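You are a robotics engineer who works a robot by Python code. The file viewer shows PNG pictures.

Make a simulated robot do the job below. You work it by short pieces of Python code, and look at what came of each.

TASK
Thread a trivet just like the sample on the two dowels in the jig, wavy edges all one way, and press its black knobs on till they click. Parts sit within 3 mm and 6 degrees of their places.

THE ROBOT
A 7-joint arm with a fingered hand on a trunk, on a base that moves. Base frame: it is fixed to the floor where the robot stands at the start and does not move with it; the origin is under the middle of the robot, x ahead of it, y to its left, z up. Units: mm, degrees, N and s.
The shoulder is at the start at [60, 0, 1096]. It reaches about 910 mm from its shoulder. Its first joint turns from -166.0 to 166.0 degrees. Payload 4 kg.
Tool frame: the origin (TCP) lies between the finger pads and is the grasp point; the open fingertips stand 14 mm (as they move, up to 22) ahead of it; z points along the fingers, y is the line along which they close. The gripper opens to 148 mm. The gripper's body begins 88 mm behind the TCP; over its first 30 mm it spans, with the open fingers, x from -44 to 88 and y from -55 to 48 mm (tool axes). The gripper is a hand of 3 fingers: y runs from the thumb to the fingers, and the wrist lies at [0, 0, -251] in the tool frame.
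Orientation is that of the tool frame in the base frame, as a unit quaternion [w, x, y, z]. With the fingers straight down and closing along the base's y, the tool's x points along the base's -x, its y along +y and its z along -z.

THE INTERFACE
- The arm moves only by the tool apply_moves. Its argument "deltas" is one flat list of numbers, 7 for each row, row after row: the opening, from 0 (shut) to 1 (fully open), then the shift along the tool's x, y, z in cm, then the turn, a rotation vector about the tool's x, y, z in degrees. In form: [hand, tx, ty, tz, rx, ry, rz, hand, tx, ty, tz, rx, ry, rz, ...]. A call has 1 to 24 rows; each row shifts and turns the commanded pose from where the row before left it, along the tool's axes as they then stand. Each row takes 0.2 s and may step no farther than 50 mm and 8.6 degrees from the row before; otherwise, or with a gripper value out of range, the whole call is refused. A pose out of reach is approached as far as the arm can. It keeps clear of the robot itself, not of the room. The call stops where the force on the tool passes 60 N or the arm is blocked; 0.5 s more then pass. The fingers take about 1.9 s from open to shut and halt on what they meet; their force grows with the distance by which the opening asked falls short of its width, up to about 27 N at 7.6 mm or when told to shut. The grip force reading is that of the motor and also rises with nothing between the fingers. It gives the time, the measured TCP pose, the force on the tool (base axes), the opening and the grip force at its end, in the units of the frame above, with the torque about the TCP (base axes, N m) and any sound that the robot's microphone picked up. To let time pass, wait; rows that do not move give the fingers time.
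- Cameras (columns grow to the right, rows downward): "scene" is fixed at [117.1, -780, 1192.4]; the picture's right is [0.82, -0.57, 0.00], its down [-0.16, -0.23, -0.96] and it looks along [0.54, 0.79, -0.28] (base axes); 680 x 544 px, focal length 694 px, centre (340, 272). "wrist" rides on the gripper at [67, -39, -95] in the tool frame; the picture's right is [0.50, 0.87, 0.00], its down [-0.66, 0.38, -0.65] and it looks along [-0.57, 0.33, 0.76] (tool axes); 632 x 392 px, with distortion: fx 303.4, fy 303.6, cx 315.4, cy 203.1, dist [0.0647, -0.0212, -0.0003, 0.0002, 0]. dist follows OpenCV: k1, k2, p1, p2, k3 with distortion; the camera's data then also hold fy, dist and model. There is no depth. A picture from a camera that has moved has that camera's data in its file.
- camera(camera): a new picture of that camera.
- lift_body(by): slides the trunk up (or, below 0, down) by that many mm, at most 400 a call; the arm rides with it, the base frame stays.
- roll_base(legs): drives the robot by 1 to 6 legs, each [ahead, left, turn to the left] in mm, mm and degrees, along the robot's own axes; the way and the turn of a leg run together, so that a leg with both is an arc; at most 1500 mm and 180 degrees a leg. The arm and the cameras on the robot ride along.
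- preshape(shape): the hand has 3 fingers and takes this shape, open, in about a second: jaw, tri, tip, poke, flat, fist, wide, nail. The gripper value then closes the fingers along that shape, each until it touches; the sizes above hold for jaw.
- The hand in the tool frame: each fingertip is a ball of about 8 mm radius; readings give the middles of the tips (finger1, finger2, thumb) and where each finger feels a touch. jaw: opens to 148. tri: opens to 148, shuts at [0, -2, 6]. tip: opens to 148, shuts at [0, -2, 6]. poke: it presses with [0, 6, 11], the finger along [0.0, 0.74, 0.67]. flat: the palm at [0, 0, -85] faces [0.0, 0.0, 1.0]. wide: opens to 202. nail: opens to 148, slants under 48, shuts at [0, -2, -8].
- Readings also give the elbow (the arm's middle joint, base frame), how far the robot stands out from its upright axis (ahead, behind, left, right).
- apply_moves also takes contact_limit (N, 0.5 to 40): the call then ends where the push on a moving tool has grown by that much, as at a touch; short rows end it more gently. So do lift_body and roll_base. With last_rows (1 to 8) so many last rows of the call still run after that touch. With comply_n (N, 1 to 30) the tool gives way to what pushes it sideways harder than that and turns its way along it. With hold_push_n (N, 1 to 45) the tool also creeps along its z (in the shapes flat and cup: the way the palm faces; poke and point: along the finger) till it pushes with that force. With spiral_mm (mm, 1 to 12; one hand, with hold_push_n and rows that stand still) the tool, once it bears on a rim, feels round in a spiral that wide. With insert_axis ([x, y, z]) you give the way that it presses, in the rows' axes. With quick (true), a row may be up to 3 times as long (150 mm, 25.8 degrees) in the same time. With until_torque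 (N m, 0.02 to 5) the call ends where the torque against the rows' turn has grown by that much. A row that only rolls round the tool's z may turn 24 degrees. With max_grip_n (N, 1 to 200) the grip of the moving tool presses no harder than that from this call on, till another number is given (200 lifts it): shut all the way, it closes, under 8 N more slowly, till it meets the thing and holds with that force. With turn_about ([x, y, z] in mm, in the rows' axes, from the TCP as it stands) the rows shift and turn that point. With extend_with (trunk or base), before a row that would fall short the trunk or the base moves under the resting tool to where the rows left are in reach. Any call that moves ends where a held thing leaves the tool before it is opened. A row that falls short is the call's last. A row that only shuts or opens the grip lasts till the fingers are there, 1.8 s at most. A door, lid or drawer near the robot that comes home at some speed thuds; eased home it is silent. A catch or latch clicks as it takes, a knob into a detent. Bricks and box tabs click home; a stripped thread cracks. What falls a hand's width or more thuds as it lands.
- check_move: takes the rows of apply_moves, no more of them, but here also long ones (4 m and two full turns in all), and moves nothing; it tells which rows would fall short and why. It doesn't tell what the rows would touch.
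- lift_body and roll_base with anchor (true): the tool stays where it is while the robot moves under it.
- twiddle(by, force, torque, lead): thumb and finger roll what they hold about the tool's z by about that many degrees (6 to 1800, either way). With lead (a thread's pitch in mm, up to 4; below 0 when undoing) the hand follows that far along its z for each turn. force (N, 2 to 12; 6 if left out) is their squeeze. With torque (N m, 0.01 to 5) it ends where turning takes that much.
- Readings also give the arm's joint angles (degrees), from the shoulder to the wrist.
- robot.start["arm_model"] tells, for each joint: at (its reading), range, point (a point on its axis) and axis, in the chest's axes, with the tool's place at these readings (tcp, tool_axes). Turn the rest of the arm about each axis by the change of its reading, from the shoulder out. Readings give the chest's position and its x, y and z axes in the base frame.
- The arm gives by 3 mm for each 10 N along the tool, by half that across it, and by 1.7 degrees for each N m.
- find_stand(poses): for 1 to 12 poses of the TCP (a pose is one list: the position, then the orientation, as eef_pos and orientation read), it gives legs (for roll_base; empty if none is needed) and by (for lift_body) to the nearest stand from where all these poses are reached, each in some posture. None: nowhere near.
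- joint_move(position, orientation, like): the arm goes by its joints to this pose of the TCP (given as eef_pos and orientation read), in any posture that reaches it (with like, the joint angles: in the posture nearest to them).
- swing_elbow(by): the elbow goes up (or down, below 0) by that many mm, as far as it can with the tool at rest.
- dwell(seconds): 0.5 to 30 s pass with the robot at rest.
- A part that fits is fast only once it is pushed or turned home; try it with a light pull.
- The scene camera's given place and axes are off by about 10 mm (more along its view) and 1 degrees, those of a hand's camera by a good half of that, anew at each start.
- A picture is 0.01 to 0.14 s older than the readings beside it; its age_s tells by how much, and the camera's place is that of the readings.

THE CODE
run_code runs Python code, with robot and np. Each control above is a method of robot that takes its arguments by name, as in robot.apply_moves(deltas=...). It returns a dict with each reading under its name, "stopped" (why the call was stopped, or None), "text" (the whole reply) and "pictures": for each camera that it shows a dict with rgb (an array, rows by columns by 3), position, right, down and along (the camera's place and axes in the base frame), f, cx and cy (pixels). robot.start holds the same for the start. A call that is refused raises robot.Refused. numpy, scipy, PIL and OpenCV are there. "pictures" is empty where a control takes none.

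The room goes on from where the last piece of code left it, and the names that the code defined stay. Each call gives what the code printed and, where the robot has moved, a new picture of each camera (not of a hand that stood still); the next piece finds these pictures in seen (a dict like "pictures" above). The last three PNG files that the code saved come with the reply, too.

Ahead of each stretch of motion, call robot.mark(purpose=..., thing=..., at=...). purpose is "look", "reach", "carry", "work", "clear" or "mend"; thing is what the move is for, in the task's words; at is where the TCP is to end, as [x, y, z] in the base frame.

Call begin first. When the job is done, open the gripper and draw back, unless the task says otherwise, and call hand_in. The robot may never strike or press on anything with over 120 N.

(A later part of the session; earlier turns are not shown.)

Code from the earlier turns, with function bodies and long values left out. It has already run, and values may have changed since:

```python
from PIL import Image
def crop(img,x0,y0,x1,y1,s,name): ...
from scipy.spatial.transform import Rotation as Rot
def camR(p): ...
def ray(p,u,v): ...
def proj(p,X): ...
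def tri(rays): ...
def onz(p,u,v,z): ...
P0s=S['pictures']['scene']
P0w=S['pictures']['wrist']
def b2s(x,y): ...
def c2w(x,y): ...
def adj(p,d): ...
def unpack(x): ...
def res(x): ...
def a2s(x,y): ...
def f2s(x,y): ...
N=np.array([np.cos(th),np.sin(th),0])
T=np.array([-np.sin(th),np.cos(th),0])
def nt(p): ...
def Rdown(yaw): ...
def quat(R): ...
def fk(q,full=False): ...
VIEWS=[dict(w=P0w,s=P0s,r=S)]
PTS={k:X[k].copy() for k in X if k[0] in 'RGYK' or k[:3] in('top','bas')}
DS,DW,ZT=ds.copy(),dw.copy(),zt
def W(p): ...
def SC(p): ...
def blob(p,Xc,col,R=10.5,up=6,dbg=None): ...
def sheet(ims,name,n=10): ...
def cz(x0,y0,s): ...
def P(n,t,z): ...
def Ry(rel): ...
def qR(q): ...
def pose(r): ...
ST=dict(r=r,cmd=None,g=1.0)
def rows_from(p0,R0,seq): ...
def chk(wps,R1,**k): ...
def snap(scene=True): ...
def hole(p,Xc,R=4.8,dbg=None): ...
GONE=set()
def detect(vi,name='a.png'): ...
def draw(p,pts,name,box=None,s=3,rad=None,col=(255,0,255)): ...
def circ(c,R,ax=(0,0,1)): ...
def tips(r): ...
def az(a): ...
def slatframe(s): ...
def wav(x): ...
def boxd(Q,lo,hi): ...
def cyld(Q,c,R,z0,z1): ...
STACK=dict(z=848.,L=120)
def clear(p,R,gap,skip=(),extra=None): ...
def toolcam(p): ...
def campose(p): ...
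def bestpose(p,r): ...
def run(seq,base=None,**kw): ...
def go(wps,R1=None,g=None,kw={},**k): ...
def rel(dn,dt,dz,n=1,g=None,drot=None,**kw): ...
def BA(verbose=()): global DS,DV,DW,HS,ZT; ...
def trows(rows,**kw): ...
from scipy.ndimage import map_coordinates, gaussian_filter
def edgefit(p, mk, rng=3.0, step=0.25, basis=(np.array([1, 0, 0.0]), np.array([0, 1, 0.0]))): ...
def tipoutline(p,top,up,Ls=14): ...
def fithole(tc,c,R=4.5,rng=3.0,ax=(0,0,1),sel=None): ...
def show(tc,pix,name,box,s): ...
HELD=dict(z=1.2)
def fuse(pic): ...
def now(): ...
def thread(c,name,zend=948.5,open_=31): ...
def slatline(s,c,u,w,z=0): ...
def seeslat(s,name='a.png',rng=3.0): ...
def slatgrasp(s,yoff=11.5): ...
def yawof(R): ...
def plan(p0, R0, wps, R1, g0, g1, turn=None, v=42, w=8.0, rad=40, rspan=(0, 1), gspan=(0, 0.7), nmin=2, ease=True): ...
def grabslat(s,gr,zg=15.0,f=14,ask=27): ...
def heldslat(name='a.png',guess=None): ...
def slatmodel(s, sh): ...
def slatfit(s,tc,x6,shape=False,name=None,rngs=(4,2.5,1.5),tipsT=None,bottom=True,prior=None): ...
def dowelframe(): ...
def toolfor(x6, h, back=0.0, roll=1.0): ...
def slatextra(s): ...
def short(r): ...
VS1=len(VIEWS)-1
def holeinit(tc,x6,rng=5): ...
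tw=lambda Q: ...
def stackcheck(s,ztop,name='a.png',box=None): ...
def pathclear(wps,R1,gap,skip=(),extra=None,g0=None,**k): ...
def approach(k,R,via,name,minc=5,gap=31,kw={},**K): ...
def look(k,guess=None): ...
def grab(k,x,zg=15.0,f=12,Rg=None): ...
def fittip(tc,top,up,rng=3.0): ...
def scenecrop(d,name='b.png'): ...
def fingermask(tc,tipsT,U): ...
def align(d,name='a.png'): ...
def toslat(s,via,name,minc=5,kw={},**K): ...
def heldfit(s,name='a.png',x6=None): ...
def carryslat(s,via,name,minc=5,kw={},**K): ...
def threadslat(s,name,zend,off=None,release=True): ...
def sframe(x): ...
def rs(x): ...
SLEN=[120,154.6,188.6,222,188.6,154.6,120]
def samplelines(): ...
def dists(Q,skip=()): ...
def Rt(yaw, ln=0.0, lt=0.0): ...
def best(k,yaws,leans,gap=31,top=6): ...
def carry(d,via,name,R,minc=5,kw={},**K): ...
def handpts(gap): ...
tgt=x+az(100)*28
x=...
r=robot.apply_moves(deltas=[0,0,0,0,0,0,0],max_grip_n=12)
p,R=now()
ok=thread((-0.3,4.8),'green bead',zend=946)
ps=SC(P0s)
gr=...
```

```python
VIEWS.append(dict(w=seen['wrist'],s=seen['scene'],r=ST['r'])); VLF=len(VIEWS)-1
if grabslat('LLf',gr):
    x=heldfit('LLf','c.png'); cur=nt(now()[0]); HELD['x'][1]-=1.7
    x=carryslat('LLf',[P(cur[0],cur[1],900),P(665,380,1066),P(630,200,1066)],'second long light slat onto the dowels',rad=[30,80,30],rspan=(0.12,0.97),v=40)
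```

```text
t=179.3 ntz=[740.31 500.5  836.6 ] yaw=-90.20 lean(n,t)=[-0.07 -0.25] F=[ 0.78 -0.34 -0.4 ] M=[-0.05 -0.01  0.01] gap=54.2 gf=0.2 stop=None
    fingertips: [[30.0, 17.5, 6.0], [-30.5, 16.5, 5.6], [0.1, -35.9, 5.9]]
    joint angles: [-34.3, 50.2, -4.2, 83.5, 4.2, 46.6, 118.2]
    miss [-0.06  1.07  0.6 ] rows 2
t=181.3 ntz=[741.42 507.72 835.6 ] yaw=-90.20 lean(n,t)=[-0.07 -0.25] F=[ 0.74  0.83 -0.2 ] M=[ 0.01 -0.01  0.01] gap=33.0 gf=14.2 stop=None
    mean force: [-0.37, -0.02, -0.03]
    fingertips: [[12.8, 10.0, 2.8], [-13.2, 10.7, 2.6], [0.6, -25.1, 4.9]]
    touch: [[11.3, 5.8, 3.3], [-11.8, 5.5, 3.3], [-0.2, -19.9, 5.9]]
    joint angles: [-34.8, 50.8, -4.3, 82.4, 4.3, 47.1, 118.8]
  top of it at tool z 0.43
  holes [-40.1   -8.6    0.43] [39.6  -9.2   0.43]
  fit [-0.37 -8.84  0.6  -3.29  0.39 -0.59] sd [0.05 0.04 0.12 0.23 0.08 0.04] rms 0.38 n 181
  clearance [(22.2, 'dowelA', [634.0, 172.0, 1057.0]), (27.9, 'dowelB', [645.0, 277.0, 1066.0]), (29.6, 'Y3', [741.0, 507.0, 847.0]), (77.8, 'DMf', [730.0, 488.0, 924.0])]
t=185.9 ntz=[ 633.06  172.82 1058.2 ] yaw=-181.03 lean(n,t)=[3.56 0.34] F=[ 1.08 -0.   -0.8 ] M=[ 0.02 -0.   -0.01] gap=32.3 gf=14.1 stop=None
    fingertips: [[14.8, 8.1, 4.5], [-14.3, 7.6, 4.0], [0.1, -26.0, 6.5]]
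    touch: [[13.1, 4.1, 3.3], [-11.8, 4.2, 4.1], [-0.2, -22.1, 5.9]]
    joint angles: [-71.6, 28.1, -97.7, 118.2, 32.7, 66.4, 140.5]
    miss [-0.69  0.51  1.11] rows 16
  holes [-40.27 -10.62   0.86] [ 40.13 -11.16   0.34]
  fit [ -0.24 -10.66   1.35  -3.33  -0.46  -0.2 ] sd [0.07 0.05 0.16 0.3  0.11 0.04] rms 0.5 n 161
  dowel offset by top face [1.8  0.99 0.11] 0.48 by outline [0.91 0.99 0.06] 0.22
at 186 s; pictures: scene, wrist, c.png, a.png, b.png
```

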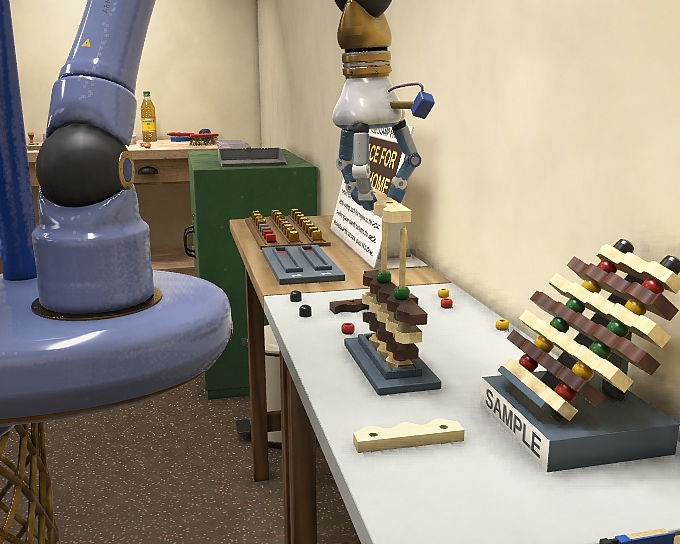

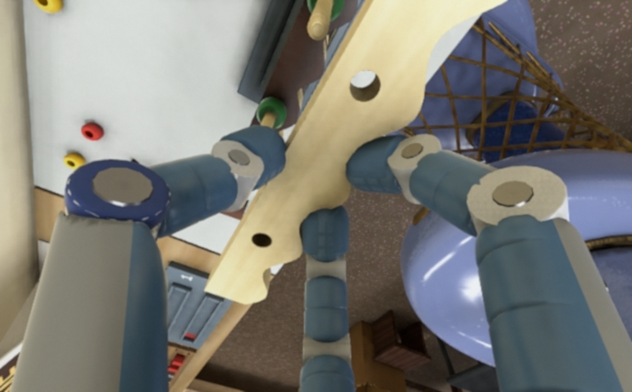

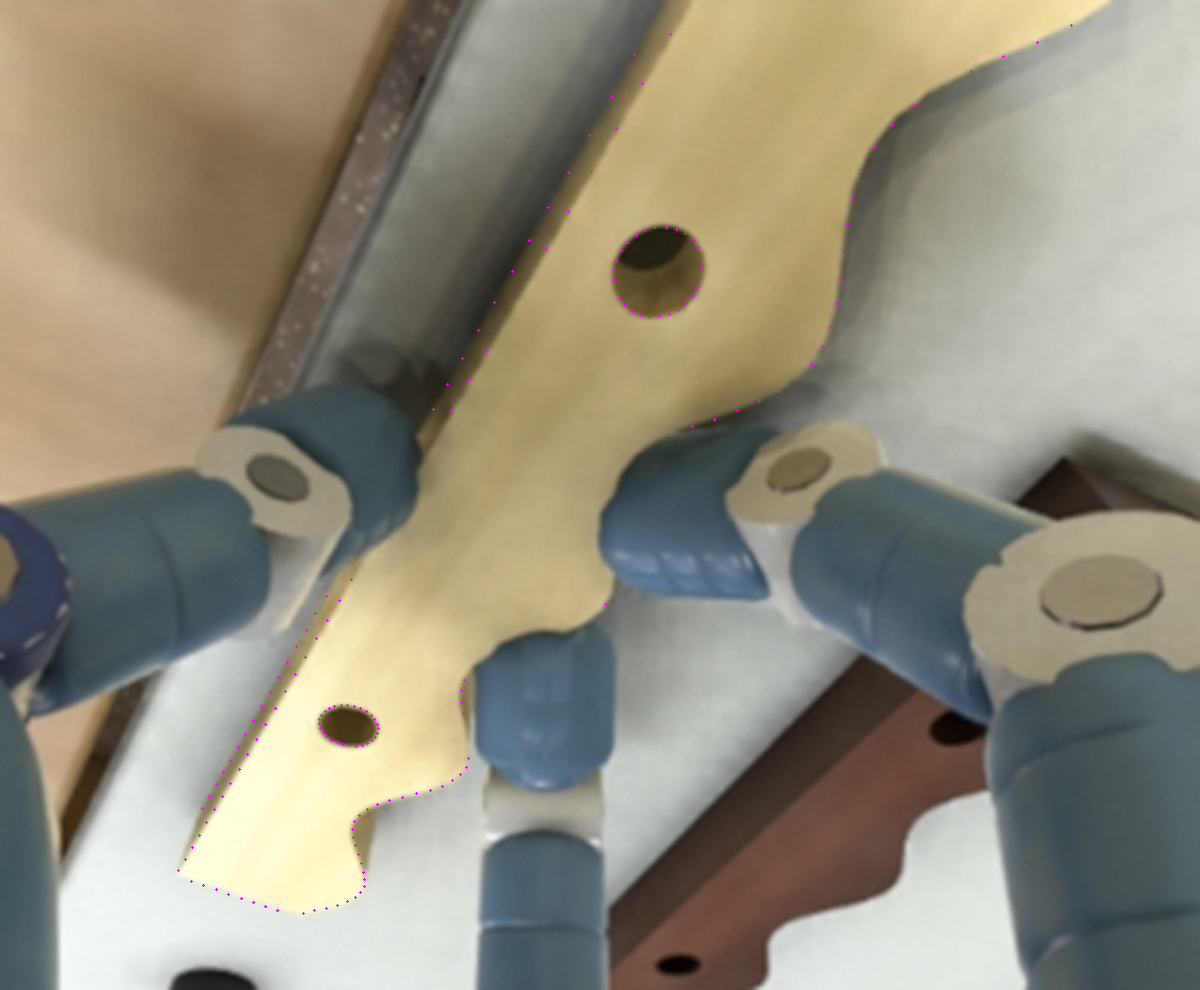

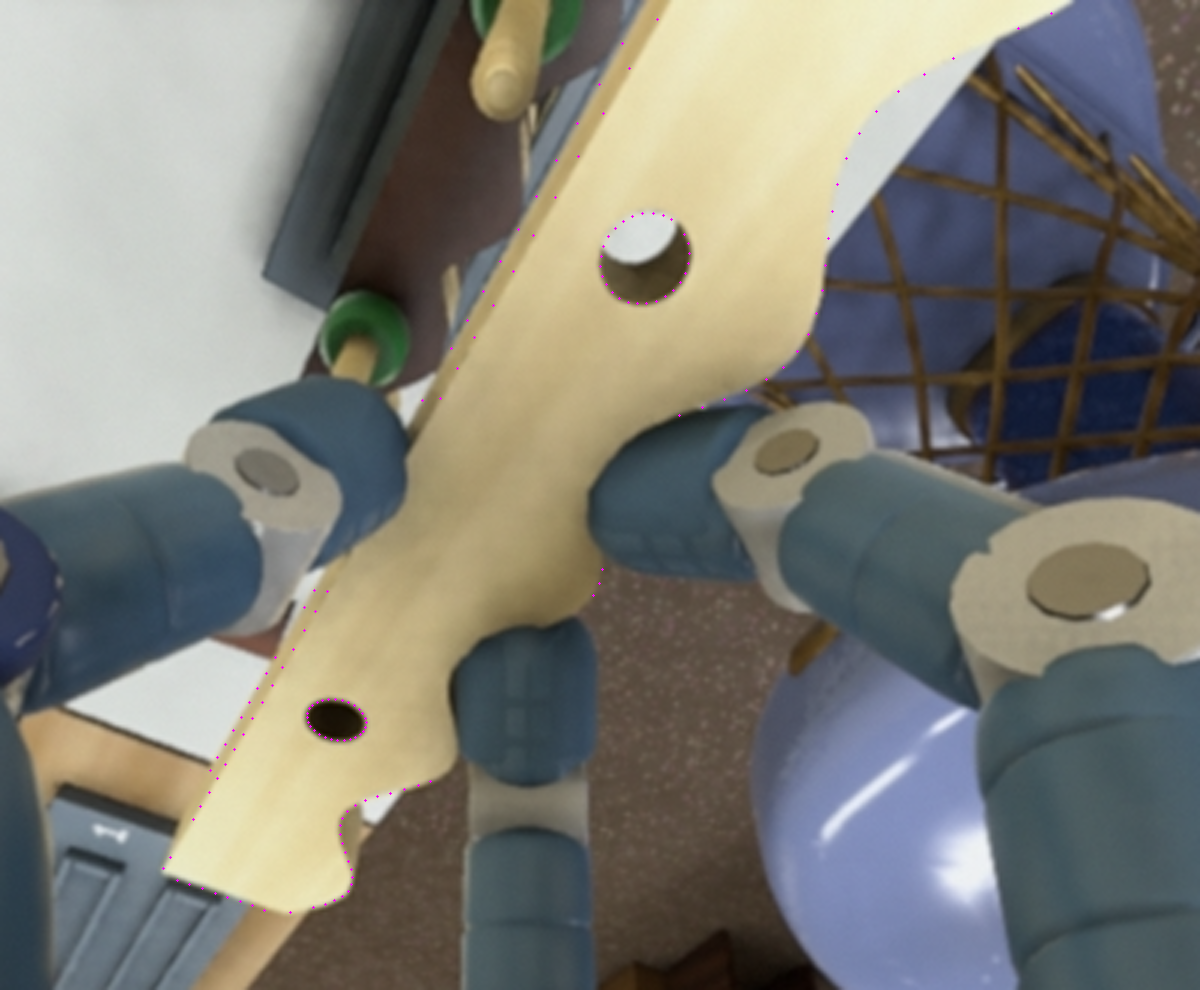

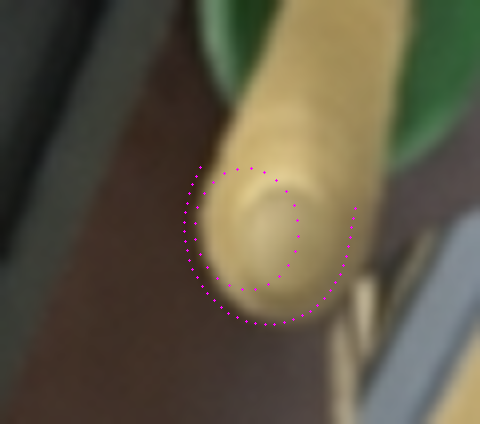

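```python
print(ST['r']['elbow'])
def setdown(zseat,name,open_):
    # zseat: TCP height at which the held part should sit
    p,R=now(); h=p[2]-zseat-5
    if h>4:
        r=rel(0,0,-h,5 if h>50 else 4 if h>30 else 3 if h>12 else 1)
        if r['stopped'] or r['force'][2]>4: return False
    p,R=now(); r=rel(0,0,zseat-3.5-p[2],3,contact_limit=2.5)
    print('  touch at',round(now()[0][2],1),'expected',round(zseat,1))
    robot.mark(purpose="clear",thing=name,at=r['eef_pos'])
    ST['g']=open_/148; trows([(0,0,0)]); return True
def threadslat(s,name,ztop,off=None):
    p,R=now(); off=HELD['off'] if off is None else off
    tp,tR=toolfor(HELD['x'],4.5); tp=tp+off
    r=run([(p+(tp-p)*np.array([a,a,b]),tR,ST['g']) for a,b in [(0.5,0.3),(0.9,0.7),(1,1)]],(p,R))
    x=heldfit(s,'a.png'); p,R=now(); t2,R2=toolfor(x,4.5); e=nt(t2+off*0.5-p); ey=(yawof(R2)-yawof(R)+180)%360-180; print('  left to correct',e,round(ey,2))
    if np.linalg.norm(e[:2])>3.5 or abs(ey)>2: return False
    c=0.75*e; Rn=Rot.from_rotvec([0,0,np.radians(ey*0.6)]).as_matrix()@R; dz=max(-20,ztop+x[2]+5-p[2])
    r=run([(p+P(c[0],c[1],d),Rn,ST['g']) for d in (-1.5,dz/2,dz)],(p,R),contact_limit=3)
    if r['stopped'] or r['force'][2]>2.5: return False
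    return setdown(ztop+x[2],name,50)
ok=threadslat('LLf','second long light slat',957.7,off=P(0.5,0.8,0)); print(ok)
stackcheck('LLf',957.7,'b.png')
```

```text
[465.5, 191.8, 1394.8]
t=186.8 ntz=[ 650.93  173.9  1041.7 ] yaw=-180.59 lean(n,t)=[ 2.98 -0.5 ] F=[ 0.05 -0.95 -0.8 ] M=[-0.01 -0.01 -0.03] gap=32.3 gf=13.9 stop=None
    fingertips: [[14.8, 8.1, 4.5], [-14.3, 7.6, 4.0], [0.1, -26.0, 6.5]]
    touch: [[12.6, 2.8, 4.1], [-11.9, 4.1, 4.0], [0.7, -21.8, 6.2]]
    joint angles: [-65.0, 29.4, -89.6, 116.1, 33.8, 64.5, 140.9]
    miss [-0.17  0.64 -0.63] rows 3
  holes [-40.44 -10.63   1.03] [ 39.76 -10.78   1.68]
  fit [ -0.38 -10.59   1.65  -2.46  -0.7   -0.08] sd [0.05 0.04 0.12 0.26 0.1  0.04] rms 0.48 n 171
  left to correct [ 0.38 -0.89  1.85] 0.06
t=188.2 ntz=[ 650.5   173.63 1022.  ] yaw=-180.59 lean(n,t)=[ 3.08 -0.56] F=[ 0.3   0.87 -0.8 ] M=[-0.01 -0.   -0.02] gap=32.3 gf=13.5 stop=None
    fingertips: [[14.8, 8.1, 4.5], [-14.3, 7.6, 4.0], [0.1, -26.0, 6.5]]
    touch: [[13.2, 3.0, 4.2], [-12.2, 3.8, 3.8], [0.2, -22.2, 6.1]]
    joint angles: [-62.8, 30.2, -86.6, 118.3, 35.7, 61.5, 139.4]
    miss [-0.33  0.69  1.05] rows 3
t=189.7 ntz=[652.17 172.14 965.9 ] yaw=-180.59 lean(n,t)=[ 3.08 -0.56] F=[-0.35 -0.46 -0.8 ] M=[ 0.02 -0.02  0.02] gap=32.3 gf=14.3 stop=None
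    fingertips: [[14.8, 8.1, 4.5], [-14.3, 7.6, 4.0], [0.1, -26.0, 6.5]]
    touch: [[13.0, 2.7, 3.2], [-11.8, 3.3, 4.3], [0.1, -21.5, 6.1]]
    joint angles: [-55.3, 33.4, -76.8, 122.7, 42.4, 53.5, 134.3]
    miss [ 1.13 -0.95  1.55] rows 5
t=190.9 ntz=[651.15 172.81 959.3 ] yaw=-180.43 lean(n,t)=[ 3.24 -0.53] F=[-0.2   0.24  1.6 ] M=[-0.01 -0.    0.01] gap=32.6 gf=13.1 stop=stopped in row 3: the force on the tool changed by as much as was asked; the commanded pose now lies on the row's line, as far along as the tool got
    fingertips: [[14.8, 8.1, 4.5], [-14.9, 8.5, 4.5], [0.1, -26.0, 6.5]]
    touch: [[12.7, 3.5, 4.2], [-12.2, 4.5, 4.4], [0.1, -22.6, 5.5]]
    joint angles: [-54.5, 33.7, -75.7, 123.3, 43.3, 52.6, 133.7]
    stopped in row 3: the force on the tool changed by as much as was asked; the commanded pose now lies on the row's line, as far along as the tool got
    miss [-0.68  0.23  3.45] rows 3
  touch at 958.7 expected 959.3
t=192.4 ntz=[651.37 172.79 958.9 ] yaw=-180.43 lean(n,t)=[ 3.08 -0.56] F=[0.63 0.57 0.6 ] M=[-0.02 -0.01  0.  ] gap=49.9 gf=0.1 stop=None
    mean force: [-0.16, -0.06, 0.48]
    fingertips: [[27.8, 16.0, 6.3], [-27.8, 16.3, 5.7], [-0.8, -32.7, 6.3]]
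    joint angles: [-54.5, 33.8, -75.6, 123.3, 43.3, 52.5, 133.7]
True
at 192 s; pictures: scene, wrist, a.png, b.png
```

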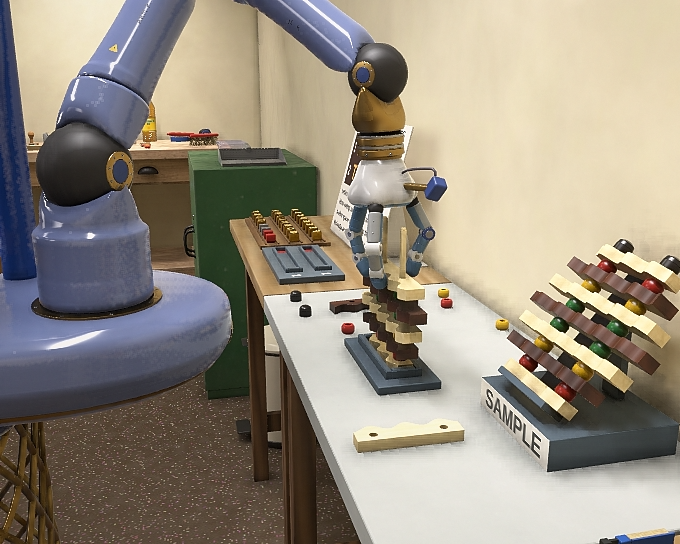

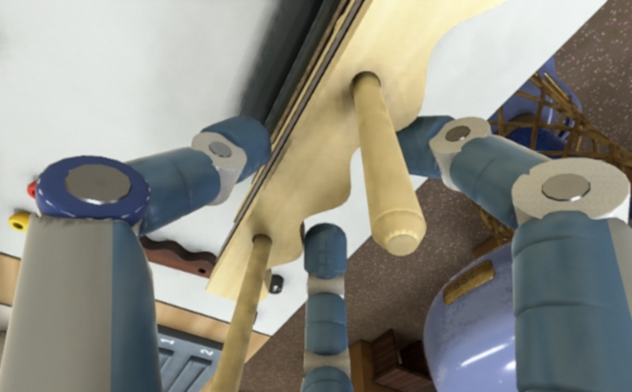

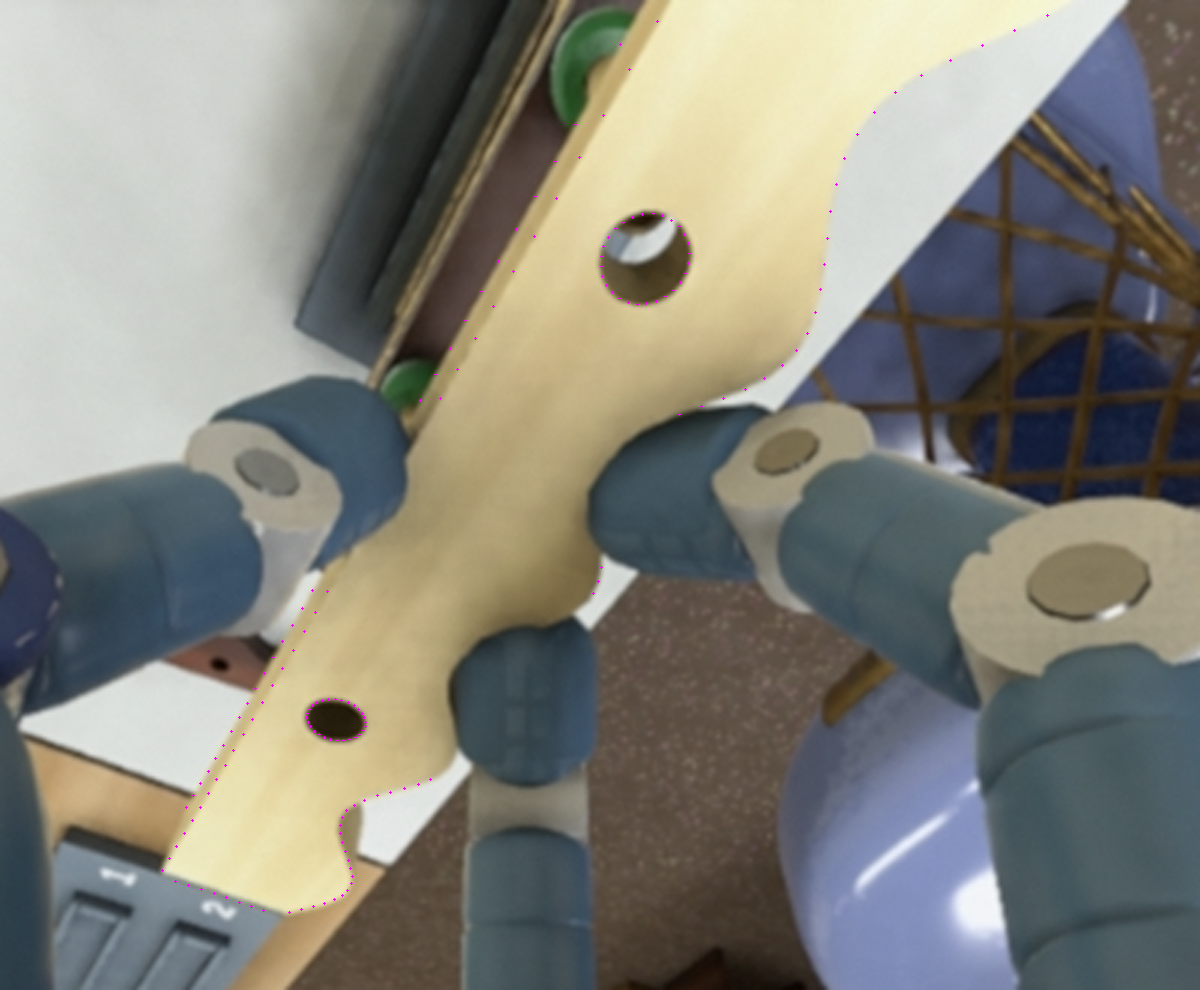

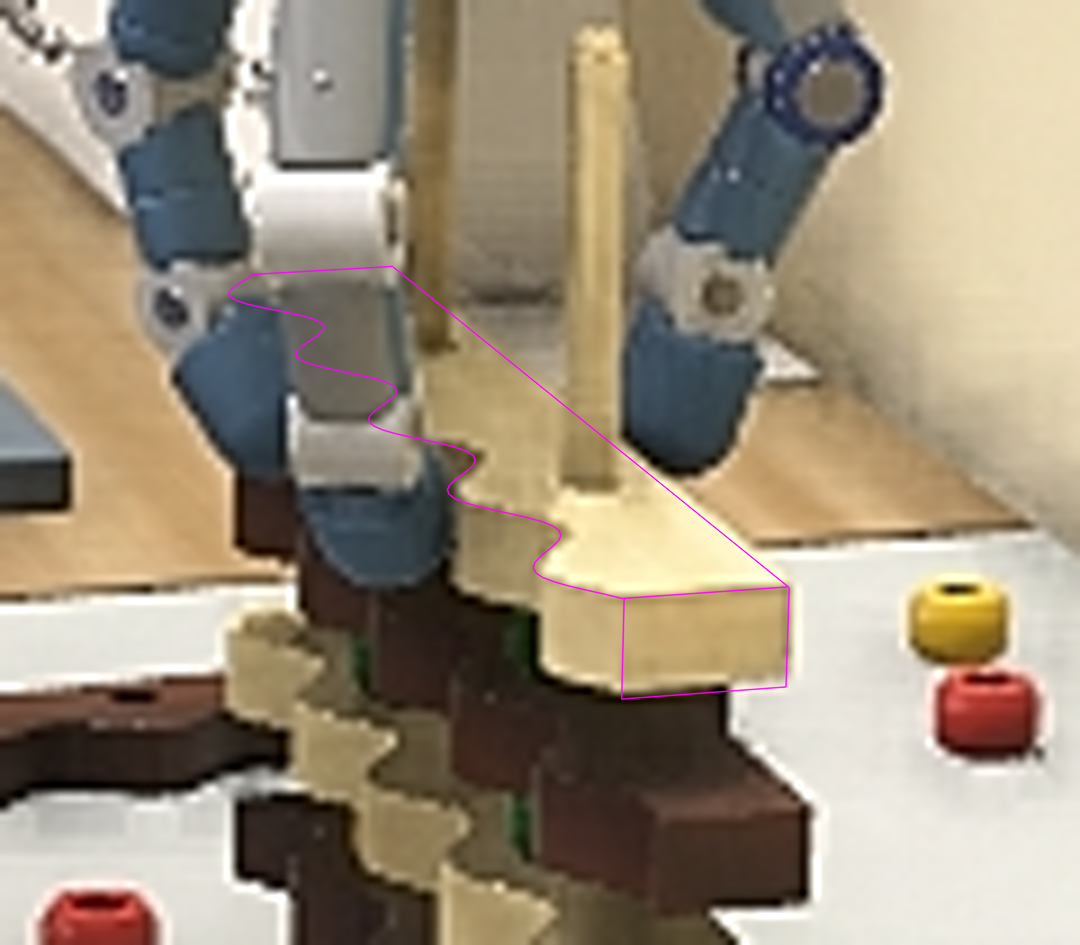

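```python
STACK['n']=5
def wallimg(p,n,tr,zr,res=2.0):
    tt,zz=np.meshgrid(np.arange(*tr,res),np.arange(zr[1],zr[0],-res)); Q=n*N+tt[...,None]*T+zz[...,None]*np.array([0,0,1.])
    uv=proj(p,Q.reshape(-1,3)).reshape(*tt.shape,2); im=p['rgb'].astype(np.float32)
    o=np.stack([map_coordinates(im[...,c],[uv[...,1],uv[...,0]],order=1,cval=0) for c in range(3)],-1); return o
cams={'s':SC(P0s),'1':W(VIEWS[1]['w']),'2':W(VIEWS[2]['w']),'7':W(VIEWS[7]['w']),'9':W(VIEWS[9]['w']),'0':W(P0w)}
ims=[]
for k,p in cams.items():
    o=wallimg(p,910,(-100,560),(821,1150)); g=o.mean(-1); hp=gaussian_filter(g,1.5)-gaussian_filter(g,12)
    ims.append(np.clip(128+hp*35,0,255).astype(np.uint8))
Image.fromarray(np.vstack([np.hstack(ims[:3]),np.hstack(ims[3:])])).save('a.png')
crop(VIEWS[VS1]['w']['rgb'],0,100,130,392,3.5,'b.png')
crop(P0s['rgb'],380,200,520,340,6,'c.png')
```

```text
at 192 s; pictures: a.png, b.png, c.png
```

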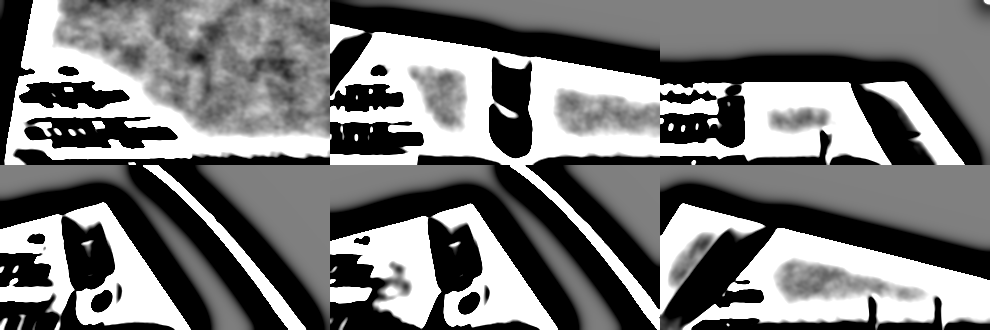

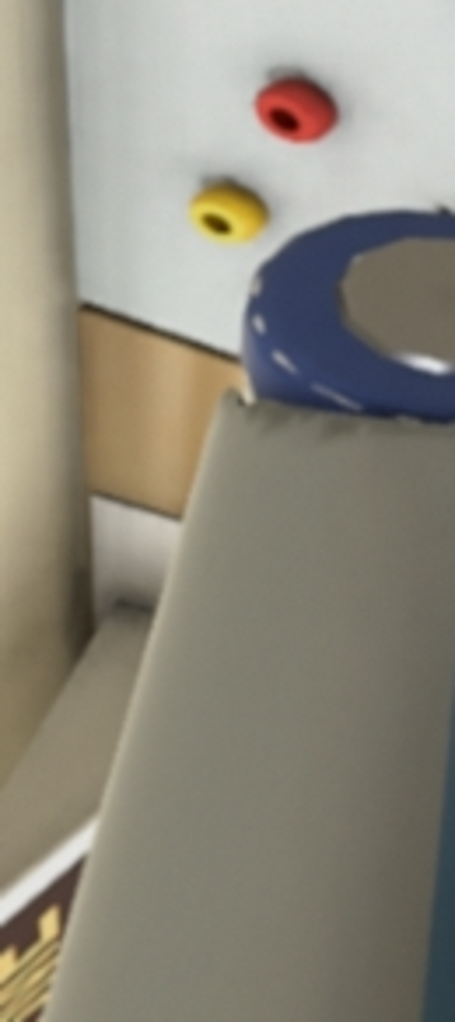

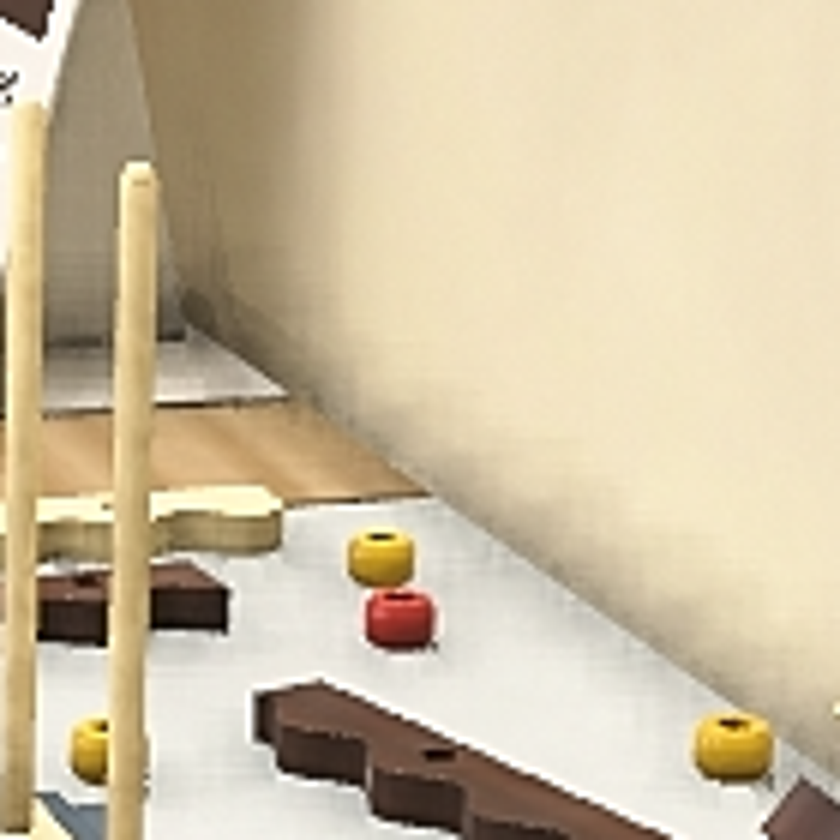

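```python
from scipy.ndimage import binary_erosion
def hpw(p,n):
    o=wallimg(p,n,(-50,620),(860,1150)); g=o.mean(-1); rb=o[...,0]/(o[...,2]+1); rg=o[...,0]/(o[...,1]+1)
    m=(g>150)&(rb>1.1)&(rb<1.36)&(rg>1.0)&(rg<1.13); gr_=np.hypot(*np.gradient(gaussian_filter(g,0.8))); m&=gr_<2.0
    m=binary_erosion(m,iterations=4).astype(float)
    f=lambda s:gaussian_filter(g*m,s)/(gaussian_filter(m,s)+1e-6)
    return (f(1.5)-f(8))*m,binary_erosion(m>0,iterations=4)
for a,b in [('s','1'),('s','0'),('s','2'),('s','7'),('s','9'),('1','9'),('1','7'),('7','9'),('1','2')]:
    out=[]
    for n in range(895,946,4):
        h1,m1=hpw(cams[a],n);h2,m2=hpw(cams[b],n); m=m1&m2
        out.append(np.corrcoef(h1[m],h2[m])[0,1] if m.sum()>300 else np.nan)
    print(a,b,int(m.sum()),np.array(out))
print(list(range(895,946,4)))
```

```text
s 1 8053 [ 0.22  0.29  0.38  0.48  0.49  0.39  0.25  0.12  0.03 -0.01 -0.    0.02  0.  ]
s 0 4303 [ 0.1   0.24  0.4   0.54  0.6   0.57  0.47  0.35  0.24  0.13  0.03 -0.05 -0.1 ]
s 2 664 [-0.05  0.12  0.33  0.49  0.57  0.5   0.39  0.22  0.09  0.02  0.03  0.07  0.07]
s 7 0 [nan nan nan nan nan nan nan nan nan nan nan nan nan]
s 9 63 [0.03 0.32 0.41 0.54 0.44 0.28 0.26 0.36  nan  nan  nan  nan  nan]
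1 9 102 [-0.04  0.25  0.53  0.77  0.73  0.54  0.31  0.     nan   nan   nan   nan   nan]
1 7 685 [ 0.15  0.22  0.37  0.48  0.52  0.48  0.45  0.32  0.16  0.05 -0.06 -0.05 -0.06]
7 9 0 [nan nan nan nan nan nan nan nan nan nan nan nan nan]
1 2 2381 [0.55 0.56 0.55 0.55 0.53 0.5  0.47 0.44 0.4  0.36 0.31 0.26 0.23]
[895, 899, 903, 907, 911, 915, 919, 923, 927, 931, 935, 939, 943]
at 192 s; pictures: none, as the robot has not moved
```

```python
WALL=909.5; PTS['Y4']=P(878,274.4,828)
best('Y3',range(-240,61,10),[(0,0)],top=5)
for lean in (0,5,8,10,12):
    for d in (0,16,28,40):
        o=[]
        for fa in ((-70,-60,-50,-40,40,50,60,70) if d else (60,)):
            for y in (fa-60,fa+60,fa-180):
                if not -200<y<70: continue
                R=Rt(y,-lean,0); gap=(28+2*d); r_=8+gap/2; low=max((R@np.array([r_*np.cos(a),r_*np.sin(a),0]))[2]*-1 for a in np.radians([30,150,-90])); zg=8.7+low
                p=np.r_[PTS['Y4'][:2],ZT+zg]-az(fa)*d-R[:,2]*6; zp=zg+r_*np.cos(np.radians(fa))*np.sin(np.radians(lean))
                o.append((clear(p,R,gap,('Y4',)),fa,y,round(float(zp),1)))
        print(lean,d,sorted(o,reverse=True)[:3])
for l in (0,6,9): best('R3',range(-200,61,10),[(-l*0.38,l*0.92),(-l*0.7,l*0.7)],top=4)
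```

```text
Y3 [((12.5, 'wall'), 0, 0, 0), ((12.5, 'wall'), -240, 0, 0), ((12.4, 'wall'), 10, 0, 0), ((12.4, 'wall'), -10, 0, 0), ((12.4, 'wall'), -230, 0, 0)]
0 0 [((-16.3, 'wall'), 60, 0, 8.7), ((-74.7, 'wall'), 60, -120, 8.7)]
0 16 [((-6.7, 'wall'), 50, -10, 8.7), ((-7.7, 'wall'), -50, 10, 8.7), ((-8.3, 'wall'), 60, 0, 8.7)]
0 28 [((-2.3, 'wall'), 60, 0, 8.7), ((-2.3, 'wall'), -60, 0, 8.7), ((-2.7, 'wall'), 50, -10, 8.7)]
0 40 [((3.7, 'wall'), 60, 0, 8.7), ((3.7, 'wall'), -60, 0, 8.7), ((1.2, 'wall'), 50, -10, 8.7)]
5 0 [((-7.6, 'wall'), 60, 0, 11.6), ((-64.9, 'wall'), 60, -120, 11.6)]
5 16 [((0.4, 'wall'), 60, 0, 13.7), ((0.4, 'wall'), -60, 0, 13.7), ((-2.7, 'wall'), 50, -10, 14.1)]
5 28 [((5.1, 'wall'), 60, 0, 15.2), ((5.1, 'wall'), -60, 0, 15.2), ((1.3, 'wall'), 50, -10, 15.8)]
5 40 [((5.6, 'wall'), 60, 0, 16.8), ((5.6, 'wall'), -60, 0, 16.8), ((2.7, 'wall'), 50, -10, 17.5)]
8 0 [((-2.2, 'wall'), 60, 0, 13.3), ((-58.7, 'wall'), 60, -120, 13.3)]
8 16 [((4.7, 'wall'), 60, 0, 16.6), ((4.7, 'wall'), -60, 0, 16.6), ((-0.1, 'wall'), 50, -10, 17.3)]
8 28 [((6.8, 'wall'), 60, 0, 19.1), ((6.8, 'wall'), -60, 0, 19.1), ((3.7, 'wall'), 50, -10, 20.0)]
8 40 [((6.7, 'wall'), 60, 0, 21.6), ((6.7, 'wall'), -60, 0, 21.6), ((3.9, 'wall'), 50, -10, 22.8)]
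10 0 [((1.4, 'wall'), 60, 0, 14.4), ((-54.5, 'wall'), 60, -120, 14.4)]
10 16 [((6.4, 'wall'), 60, 0, 18.6), ((6.4, 'wall'), -60, 0, 18.6), ((1.6, 'wall'), 50, -10, 19.5)]
10 28 [((7.5, 'wall'), 60, 0, 21.7), ((7.5, 'wall'), -60, 0, 21.7), ((4.4, 'wall'), 50, -10, 22.8)]
10 40 [((7.5, 'wall'), 60, 0, 24.8), ((7.5, 'wall'), -60, 0, 24.8), ((4.7, 'wall'), 50, -10, 26.2)]
12 0 [((4.1, 'wall'), 60, 0, 15.6), ((-50.2, 'wall'), 60, -120, 15.6)]
12 16 [((8.1, 'wall'), 60, 0, 20.6), ((8.1, 'wall'), -60, 0, 20.6), ((3.4, 'wall'), 50, -10, 21.6)]
12 28 [((8.3, 'wall'), 60, 0, 24.3), ((8.3, 'wall'), -60, 0, 24.3), ((5.3, 'wall'), 50, -10, 25.6)]
12 40 [((8.3, 'wall'), 60, 0, 28.0), ((8.3, 'wall'), -60, 0, 28.0), ((5.5, 'wall'), 50, -10, 29.7)]
R3 [((-7.7, 'stack'), 30, 0.0, 0.0), ((-7.7, 'stack'), 30, 0.0, 0.0), ((-7.7, 'stack'), -30, 0.0, 0.0), ((-7.7, 'stack'), -30, 0.0, 0.0)]
R3 [((2.3, 'stack'), 30, -2.2800000000000002, 5.5200000000000005), ((2.3, 'stack'), -90, -2.2800000000000002, 5.5200000000000005), ((1.9, 'stack'), 40, -2.2800000000000002, 5.5200000000000005), ((1.9, 'stack'), -80, -2.2800000000000002, 5.5200000000000005)]
R3 [((7.7, 'stack'), 30, -3.42, 8.280000000000001), ((7.7, 'stack'), -90, -3.42, 8.280000000000001), ((7.3, 'stack'), 40, -3.42, 8.280000000000001), ((7.3, 'stack'), -50, -3.42, 8.280000000000001)]
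at 192 s; pictures: none, as the robot has not moved
```

```python
cur=nt(now()[0]); b=nt(PTS['Y3'])
x=approach('Y3',Ry(0),[P(cur[0],cur[1],1078),P(b[0]-40,b[1]-25,1070)],'third yellow bead',rad=[28,80,25],rspan=(0.15,0.68),gspan=(0.3,0.7),turn=180,w=17,kw=dict(quick=True),v=46)
print(ST['r']['elbow'])
```

```text
clearance [(-5.1, 'stack', [652.0, 173.0, 967.0]), (12.5, 'wall', [849.0, 458.0, 873.0]), (13.2, 'dowelB', [652.0, 173.0, 994.0]), (24.6, 'dowelA', [652.0, 173.0, 1056.0])]
NOT MOVED
[522.8, 174.5, 1370.3]
at 192 s; pictures: none, as the robot has not moved
```

```python
_d0=dists
def dists(Q,skip=()):
    out=_d0(Q,tuple(skip)+('stack',))
    if 'stack' not in skip:
        x=Q@T-172.6; y=661.3-Q@N; ds_=[]
        for i in range(STACK['n']):
            xs=np.linspace(-SLEN[i]/2,SLEN[i]/2,70); d=np.hypot(x[:,None]-xs,np.maximum(np.maximum(y[:,None]-wav(xs),-11-y[:,None]),0)).min(1)
            zt_=847.3+27.6*i; ds_.append(np.hypot(d,np.maximum(np.maximum(Q[:,2]-zt_,zt_-14-Q[:,2]),0)))
        out['stack']=np.min(ds_,axis=0)
    return out
x=approach('Y3',Ry(0),[P(cur[0],cur[1],1078),P(b[0]-40,b[1]-25,1070)],'third yellow bead',minc=1.5,rad=[28,80,25],rspan=(0.15,0.68),gspan=(0.3,0.7),turn=180,w=17,kw=dict(quick=True),v=46)
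print(ST['r']['elbow'])
```

```text
clearance [(-1.1, 'stack', [652.0, 173.0, 967.0]), (12.5, 'wall', [849.0, 458.0, 873.0]), (13.2, 'dowelB', [652.0, 173.0, 994.0]), (24.6, 'dowelA', [652.0, 173.0, 1056.0])]
NOT MOVED
[522.8, 174.5, 1370.3]
at 192 s; pictures: none, as the robot has not moved
```

```python
x=approach('Y3',Ry(0),[P(cur[0],cur[1],1078),P(b[0]-40,b[1]-25,1070)],'third yellow bead',minc=-2,rad=[28,80,25],rspan=(0.15,0.68),gspan=(0.3,0.7),turn=180,w=17,kw=dict(quick=True),v=46)
print(ST['r']['elbow'])
```

```text
clearance [(-1.1, 'stack', [652.0, 173.0, 967.0]), (12.5, 'wall', [849.0, 458.0, 873.0]), (13.2, 'dowelB', [652.0, 173.0, 994.0]), (24.6, 'dowelA', [652.0, 173.0, 1056.0])]
t=197.3 ntz=[850.2  456.94 856.3 ] yaw=-0.44 lean(n,t)=[-0.1   0.06] F=[-0.58  0.09 -0.8 ] M=[-0.03 -0.02  0.02] gap=31.0 gf=0.0 stop=None
    fingertips: [[19.8, 12.0, 5.9], [-20.5, 11.4, 6.6], [-0.5, -22.7, 6.0]]
    joint angles: [-34.9, 64.7, -27.7, 55.2, 27.7, 65.6, 9.8]
    miss [ 1.02 -1.41  1.3 ] rows 22
  seen Y3 [850.3  459.02 828.  ] shift [1.12 0.66] size 11.0
[655.4, 152.9, 1210.6]
at 197 s; pictures: scene, wrist
```

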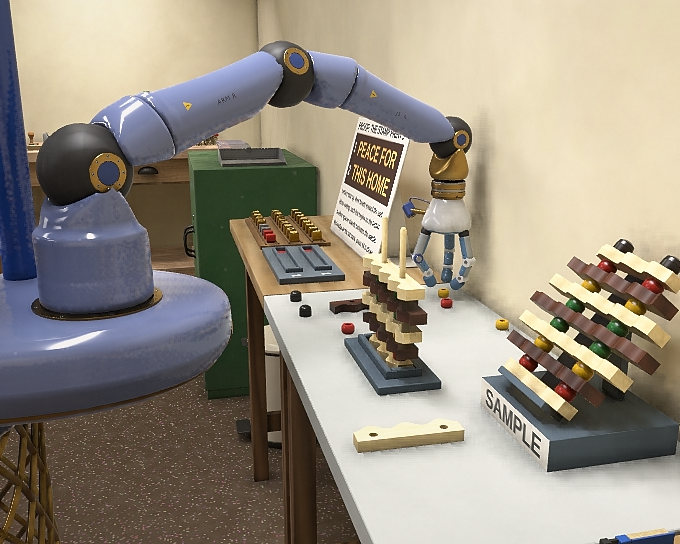

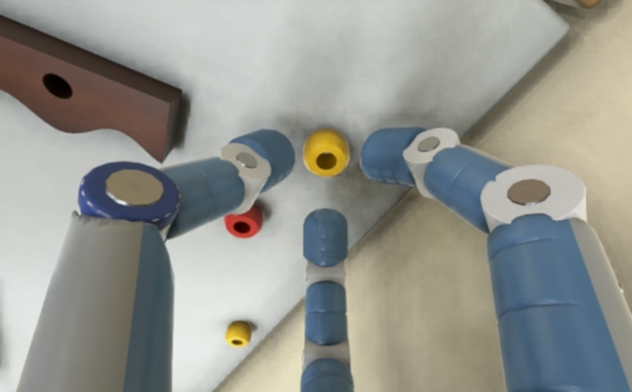

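```python
x=look('Y3')
if grab('Y3',x,zg=15.3):
    cur=nt(now()[0]); c=carry('B',[P(cur[0],cur[1],880),P(770,370,1078)],'yellow bead onto the far dowel',Ry(0),rad=[25,70,15])
```

```text
seen Y3 [850.31 459.01 828.  ] shift [1.13 0.66] size 11.0
t=198.4 ntz=[850.41 459.39 836.6 ] yaw=-0.44 lean(n,t)=[-0.1   0.06] F=[0.17 0.39 0.4 ] M=[-0.01 -0.03  0.03] gap=31.0 gf=0.1 stop=None
    fingertips: [[19.8, 12.0, 5.9], [-20.5, 11.4, 6.6], [-0.5, -22.7, 6.0]]
    joint angles: [-34.7, 66.6, -27.1, 54.8, 27.9, 64.0, 9.9]
    miss [0.09 0.39 0.3 ] rows 2
t=199.8 ntz=[850.41 459.39 836.9 ] yaw=-0.44 lean(n,t)=[-0.1   0.06] F=[ 0.5  -0.45 -0.2 ] M=[ 0.02 -0.01  0.01] gap=15.8 gf=11.5 stop=None
    mean force: [-0.02, -0.18, 0.21]
    fingertips: [[12.9, 7.4, 5.0], [-14.0, 7.7, 5.9], [-0.2, -13.6, 5.0]]
    touch: [[7.8, 5.7, 4.9], [-8.4, 4.6, 5.4], [-0.8, -8.8, 4.7]]
    joint angles: [-34.7, 66.5, -27.1, 54.9, 27.9, 64.0, 9.8]
  top of it at tool z 1.33
  clearance [(10.7, 'wall', [851.0, 459.0, 848.0]), (27.1, 'dowelB', [661.0, 213.0, 1062.0])]
t=202.8 ntz=[ 660.84  211.21 1063.2 ] yaw=0.13 lean(n,t)=[-0.19  0.13] F=[-0.48  0.13  0.4 ] M=[ 0.01 -0.02  0.  ] gap=15.9 gf=12.2 stop=None
    fingertips: [[12.9, 7.4, 5.0], [-14.0, 7.7, 5.9], [-0.2, -13.6, 5.0]]
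    touch: [[6.7, 6.1, 4.7], [-10.2, 4.8, 5.4], [-1.1, -9.4, 5.3]]
    joint angles: [-35.9, 8.9, -40.6, 109.9, 6.6, 63.6, -8.1]
    miss [-0.29 -1.7   0.7 ] rows 13
  dowels used 2 offset from pose (n,t) [ 0.4  -0.19] 0.29 | hole [-1.6   1.2   1.33] 0.87 | correction n,t [ -0.94   2.54 -37.73]
at 203 s; pictures: scene, wrist, a.png, b.png
```

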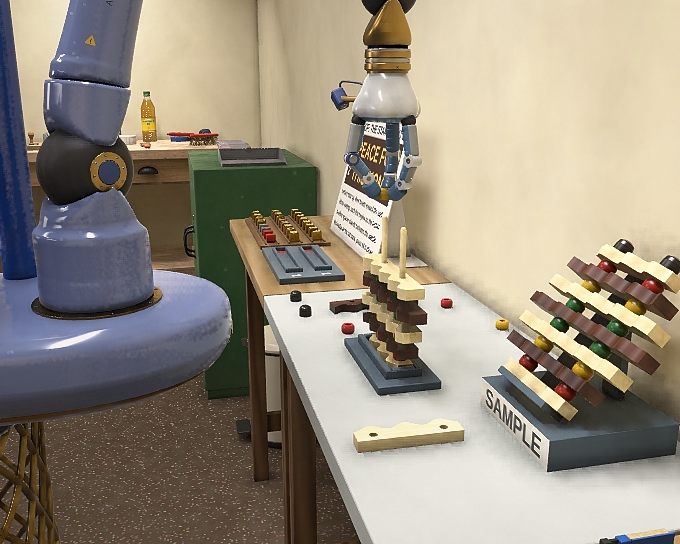

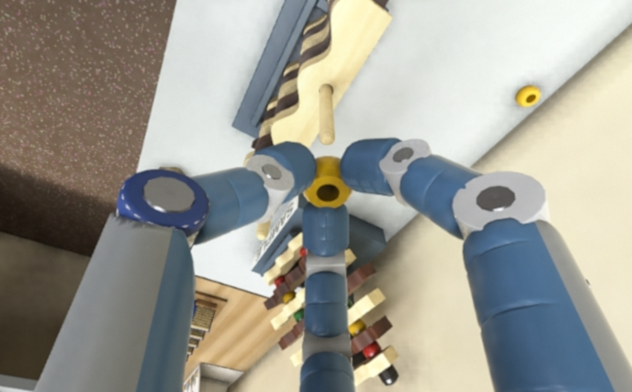

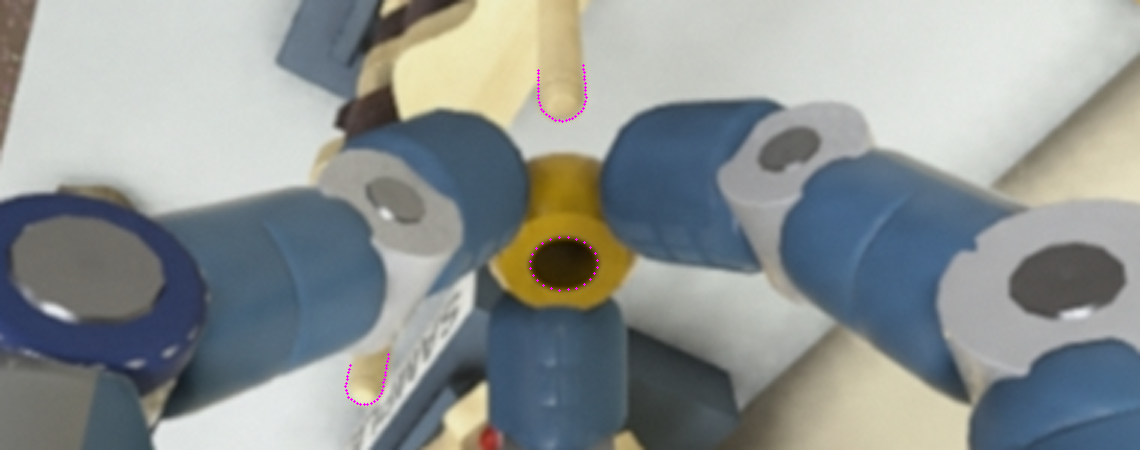

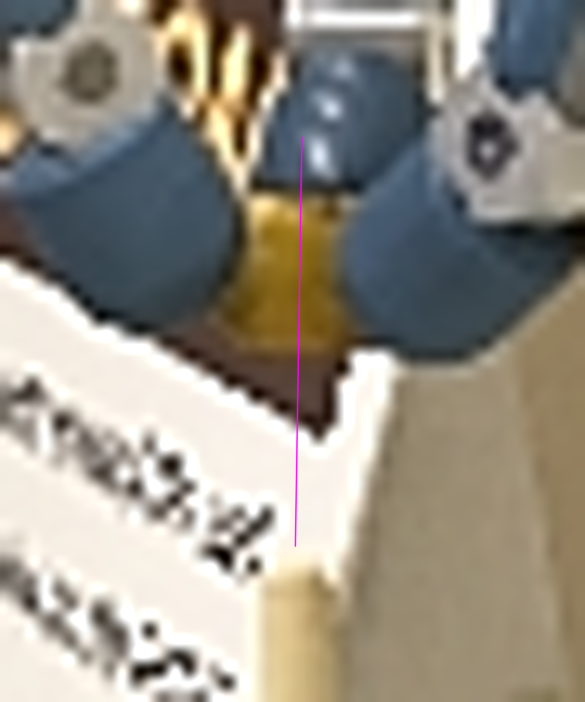

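```python
def thread2(c,name,zseat,open_=31):
    p,R=now(); dz=max(1023.3+4,zseat+5)-p[2]
    r=run([(p+P(c[0],c[1],dz*a),R,0) for a in (0.3,0.65,1)],(p,R),contact_limit=3)
    if r['stopped'] or abs(r['force'][2])>2.5: return False
    return setdown(zseat,name,open_)
ok=thread2((-0.9,2.5),'yellow bead',971.5+HELD['z']); print(ok)
if ok:
    g_=nt(PTS['Y4']+az(120)*48); cur=nt(now()[0])
    wps=[P(cur[0],cur[1],1068),P(g_[0]-30,g_[1]-5,1068),P(g_[0]-6,g_[1],ZT+80),P(g_[0],g_[1],ZT+34)]; K=dict(rad=[25,80,25],gspan=(0.3,0.75),v=36)
    if pathclear(wps,Ry(0),124,skip=('Y4','stack'),**K)>4:
        robot.mark(purpose="reach",thing="fourth yellow bead",at=[float(a) for a in P(g_[0],g_[1],ZT+15)])
        go(wps,Ry(0),g=124,**K); x=look('Y4')
```

```text
t=204.7 ntz=[ 661.07  213.88 1027.9 ] yaw=0.13 lean(n,t)=[-0.16 -0.03] F=[ 0.11 -0.28 -0.9 ] M=[-0.03 -0.04 -0.01] gap=15.9 gf=12.3 stop=None
    fingertips: [[12.9, 7.4, 5.0], [-14.0, 7.7, 5.9], [-0.2, -13.6, 5.0]]
    touch: [[7.8, 6.2, 4.3], [-10.5, 5.0, 4.2], [-1.2, -8.8, 5.2]]
    joint angles: [-34.8, 11.7, -39.6, 113.6, 8.8, 57.8, -9.9]
    miss [ 0.72 -0.37  0.6 ] rows 3
t=205.9 ntz=[661.75 214.59 978.7 ] yaw=0.13 lean(n,t)=[-0.16 -0.03] F=[ 0.18 -1.54  0.3 ] M=[-0.02 -0.01 -0.03] gap=15.5 gf=12.4 stop=None
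    fingertips: [[12.9, 7.4, 5.0], [-14.0, 7.7, 5.9], [-0.2, -13.6, 5.0]]
    touch: [[7.8, 5.7, 4.9], [-8.9, 4.1, 6.3], [-1.0, -8.9, 4.7]]
    joint angles: [-34.4, 17.2, -40.1, 117.7, 14.4, 50.1, -14.7]
    miss [0.41 0.82 0.87] rows 4
t=207.2 ntz=[659.75 214.76 973.8 ] yaw=0.13 lean(n,t)=[-0.16 -0.03] F=[ 0.04 -0.63  1.6 ] M=[-0.01 -0.04  0.  ] gap=15.5 gf=11.9 stop=stopped in row 3: the force on the tool changed by as much as was asked; the commanded pose now lies on the row's line, as far along as the tool got
    fingertips: [[12.9, 7.4, 5.0], [-14.0, 7.7, 5.9], [-0.2, -13.6, 5.0]]
    touch: [[6.9, 6.5, 5.0], [-8.4, 4.8, 6.3], [-1.1, -9.3, 5.9]]
    joint angles: [-34.1, 17.5, -39.8, 118.3, 14.7, 49.2, -15.0]
    stopped in row 3: the force on the tool changed by as much as was asked; the commanded pose now lies on the row's line, as far along as the tool got
    miss [-0.57  0.37  4.47] rows 3
  touch at 972.5 expected 972.8
t=208.4 ntz=[659.8  214.89 973.4 ] yaw=0.13 lean(n,t)=[-0.16 -0.03] F=[-0.11  0.82  0.5 ] M=[ 0.   -0.01  0.  ] gap=32.3 gf=0.0 stop=None
    mean force: [0.03, 0.03, 0.7]
    fingertips: [[20.1, 11.1, 4.9], [-19.9, 12.2, 6.2], [0.5, -22.9, 5.4]]
    joint angles: [-34.1, 17.5, -39.8, 118.3, 14.8, 49.1, -15.0]
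True
  clearance [(4.0, 'wall', [854.0, 316.0, 855.0]), (8.5, 'dowelB', [660.0, 215.0, 984.0])]
at 208 s; pictures: scene, wrist
```

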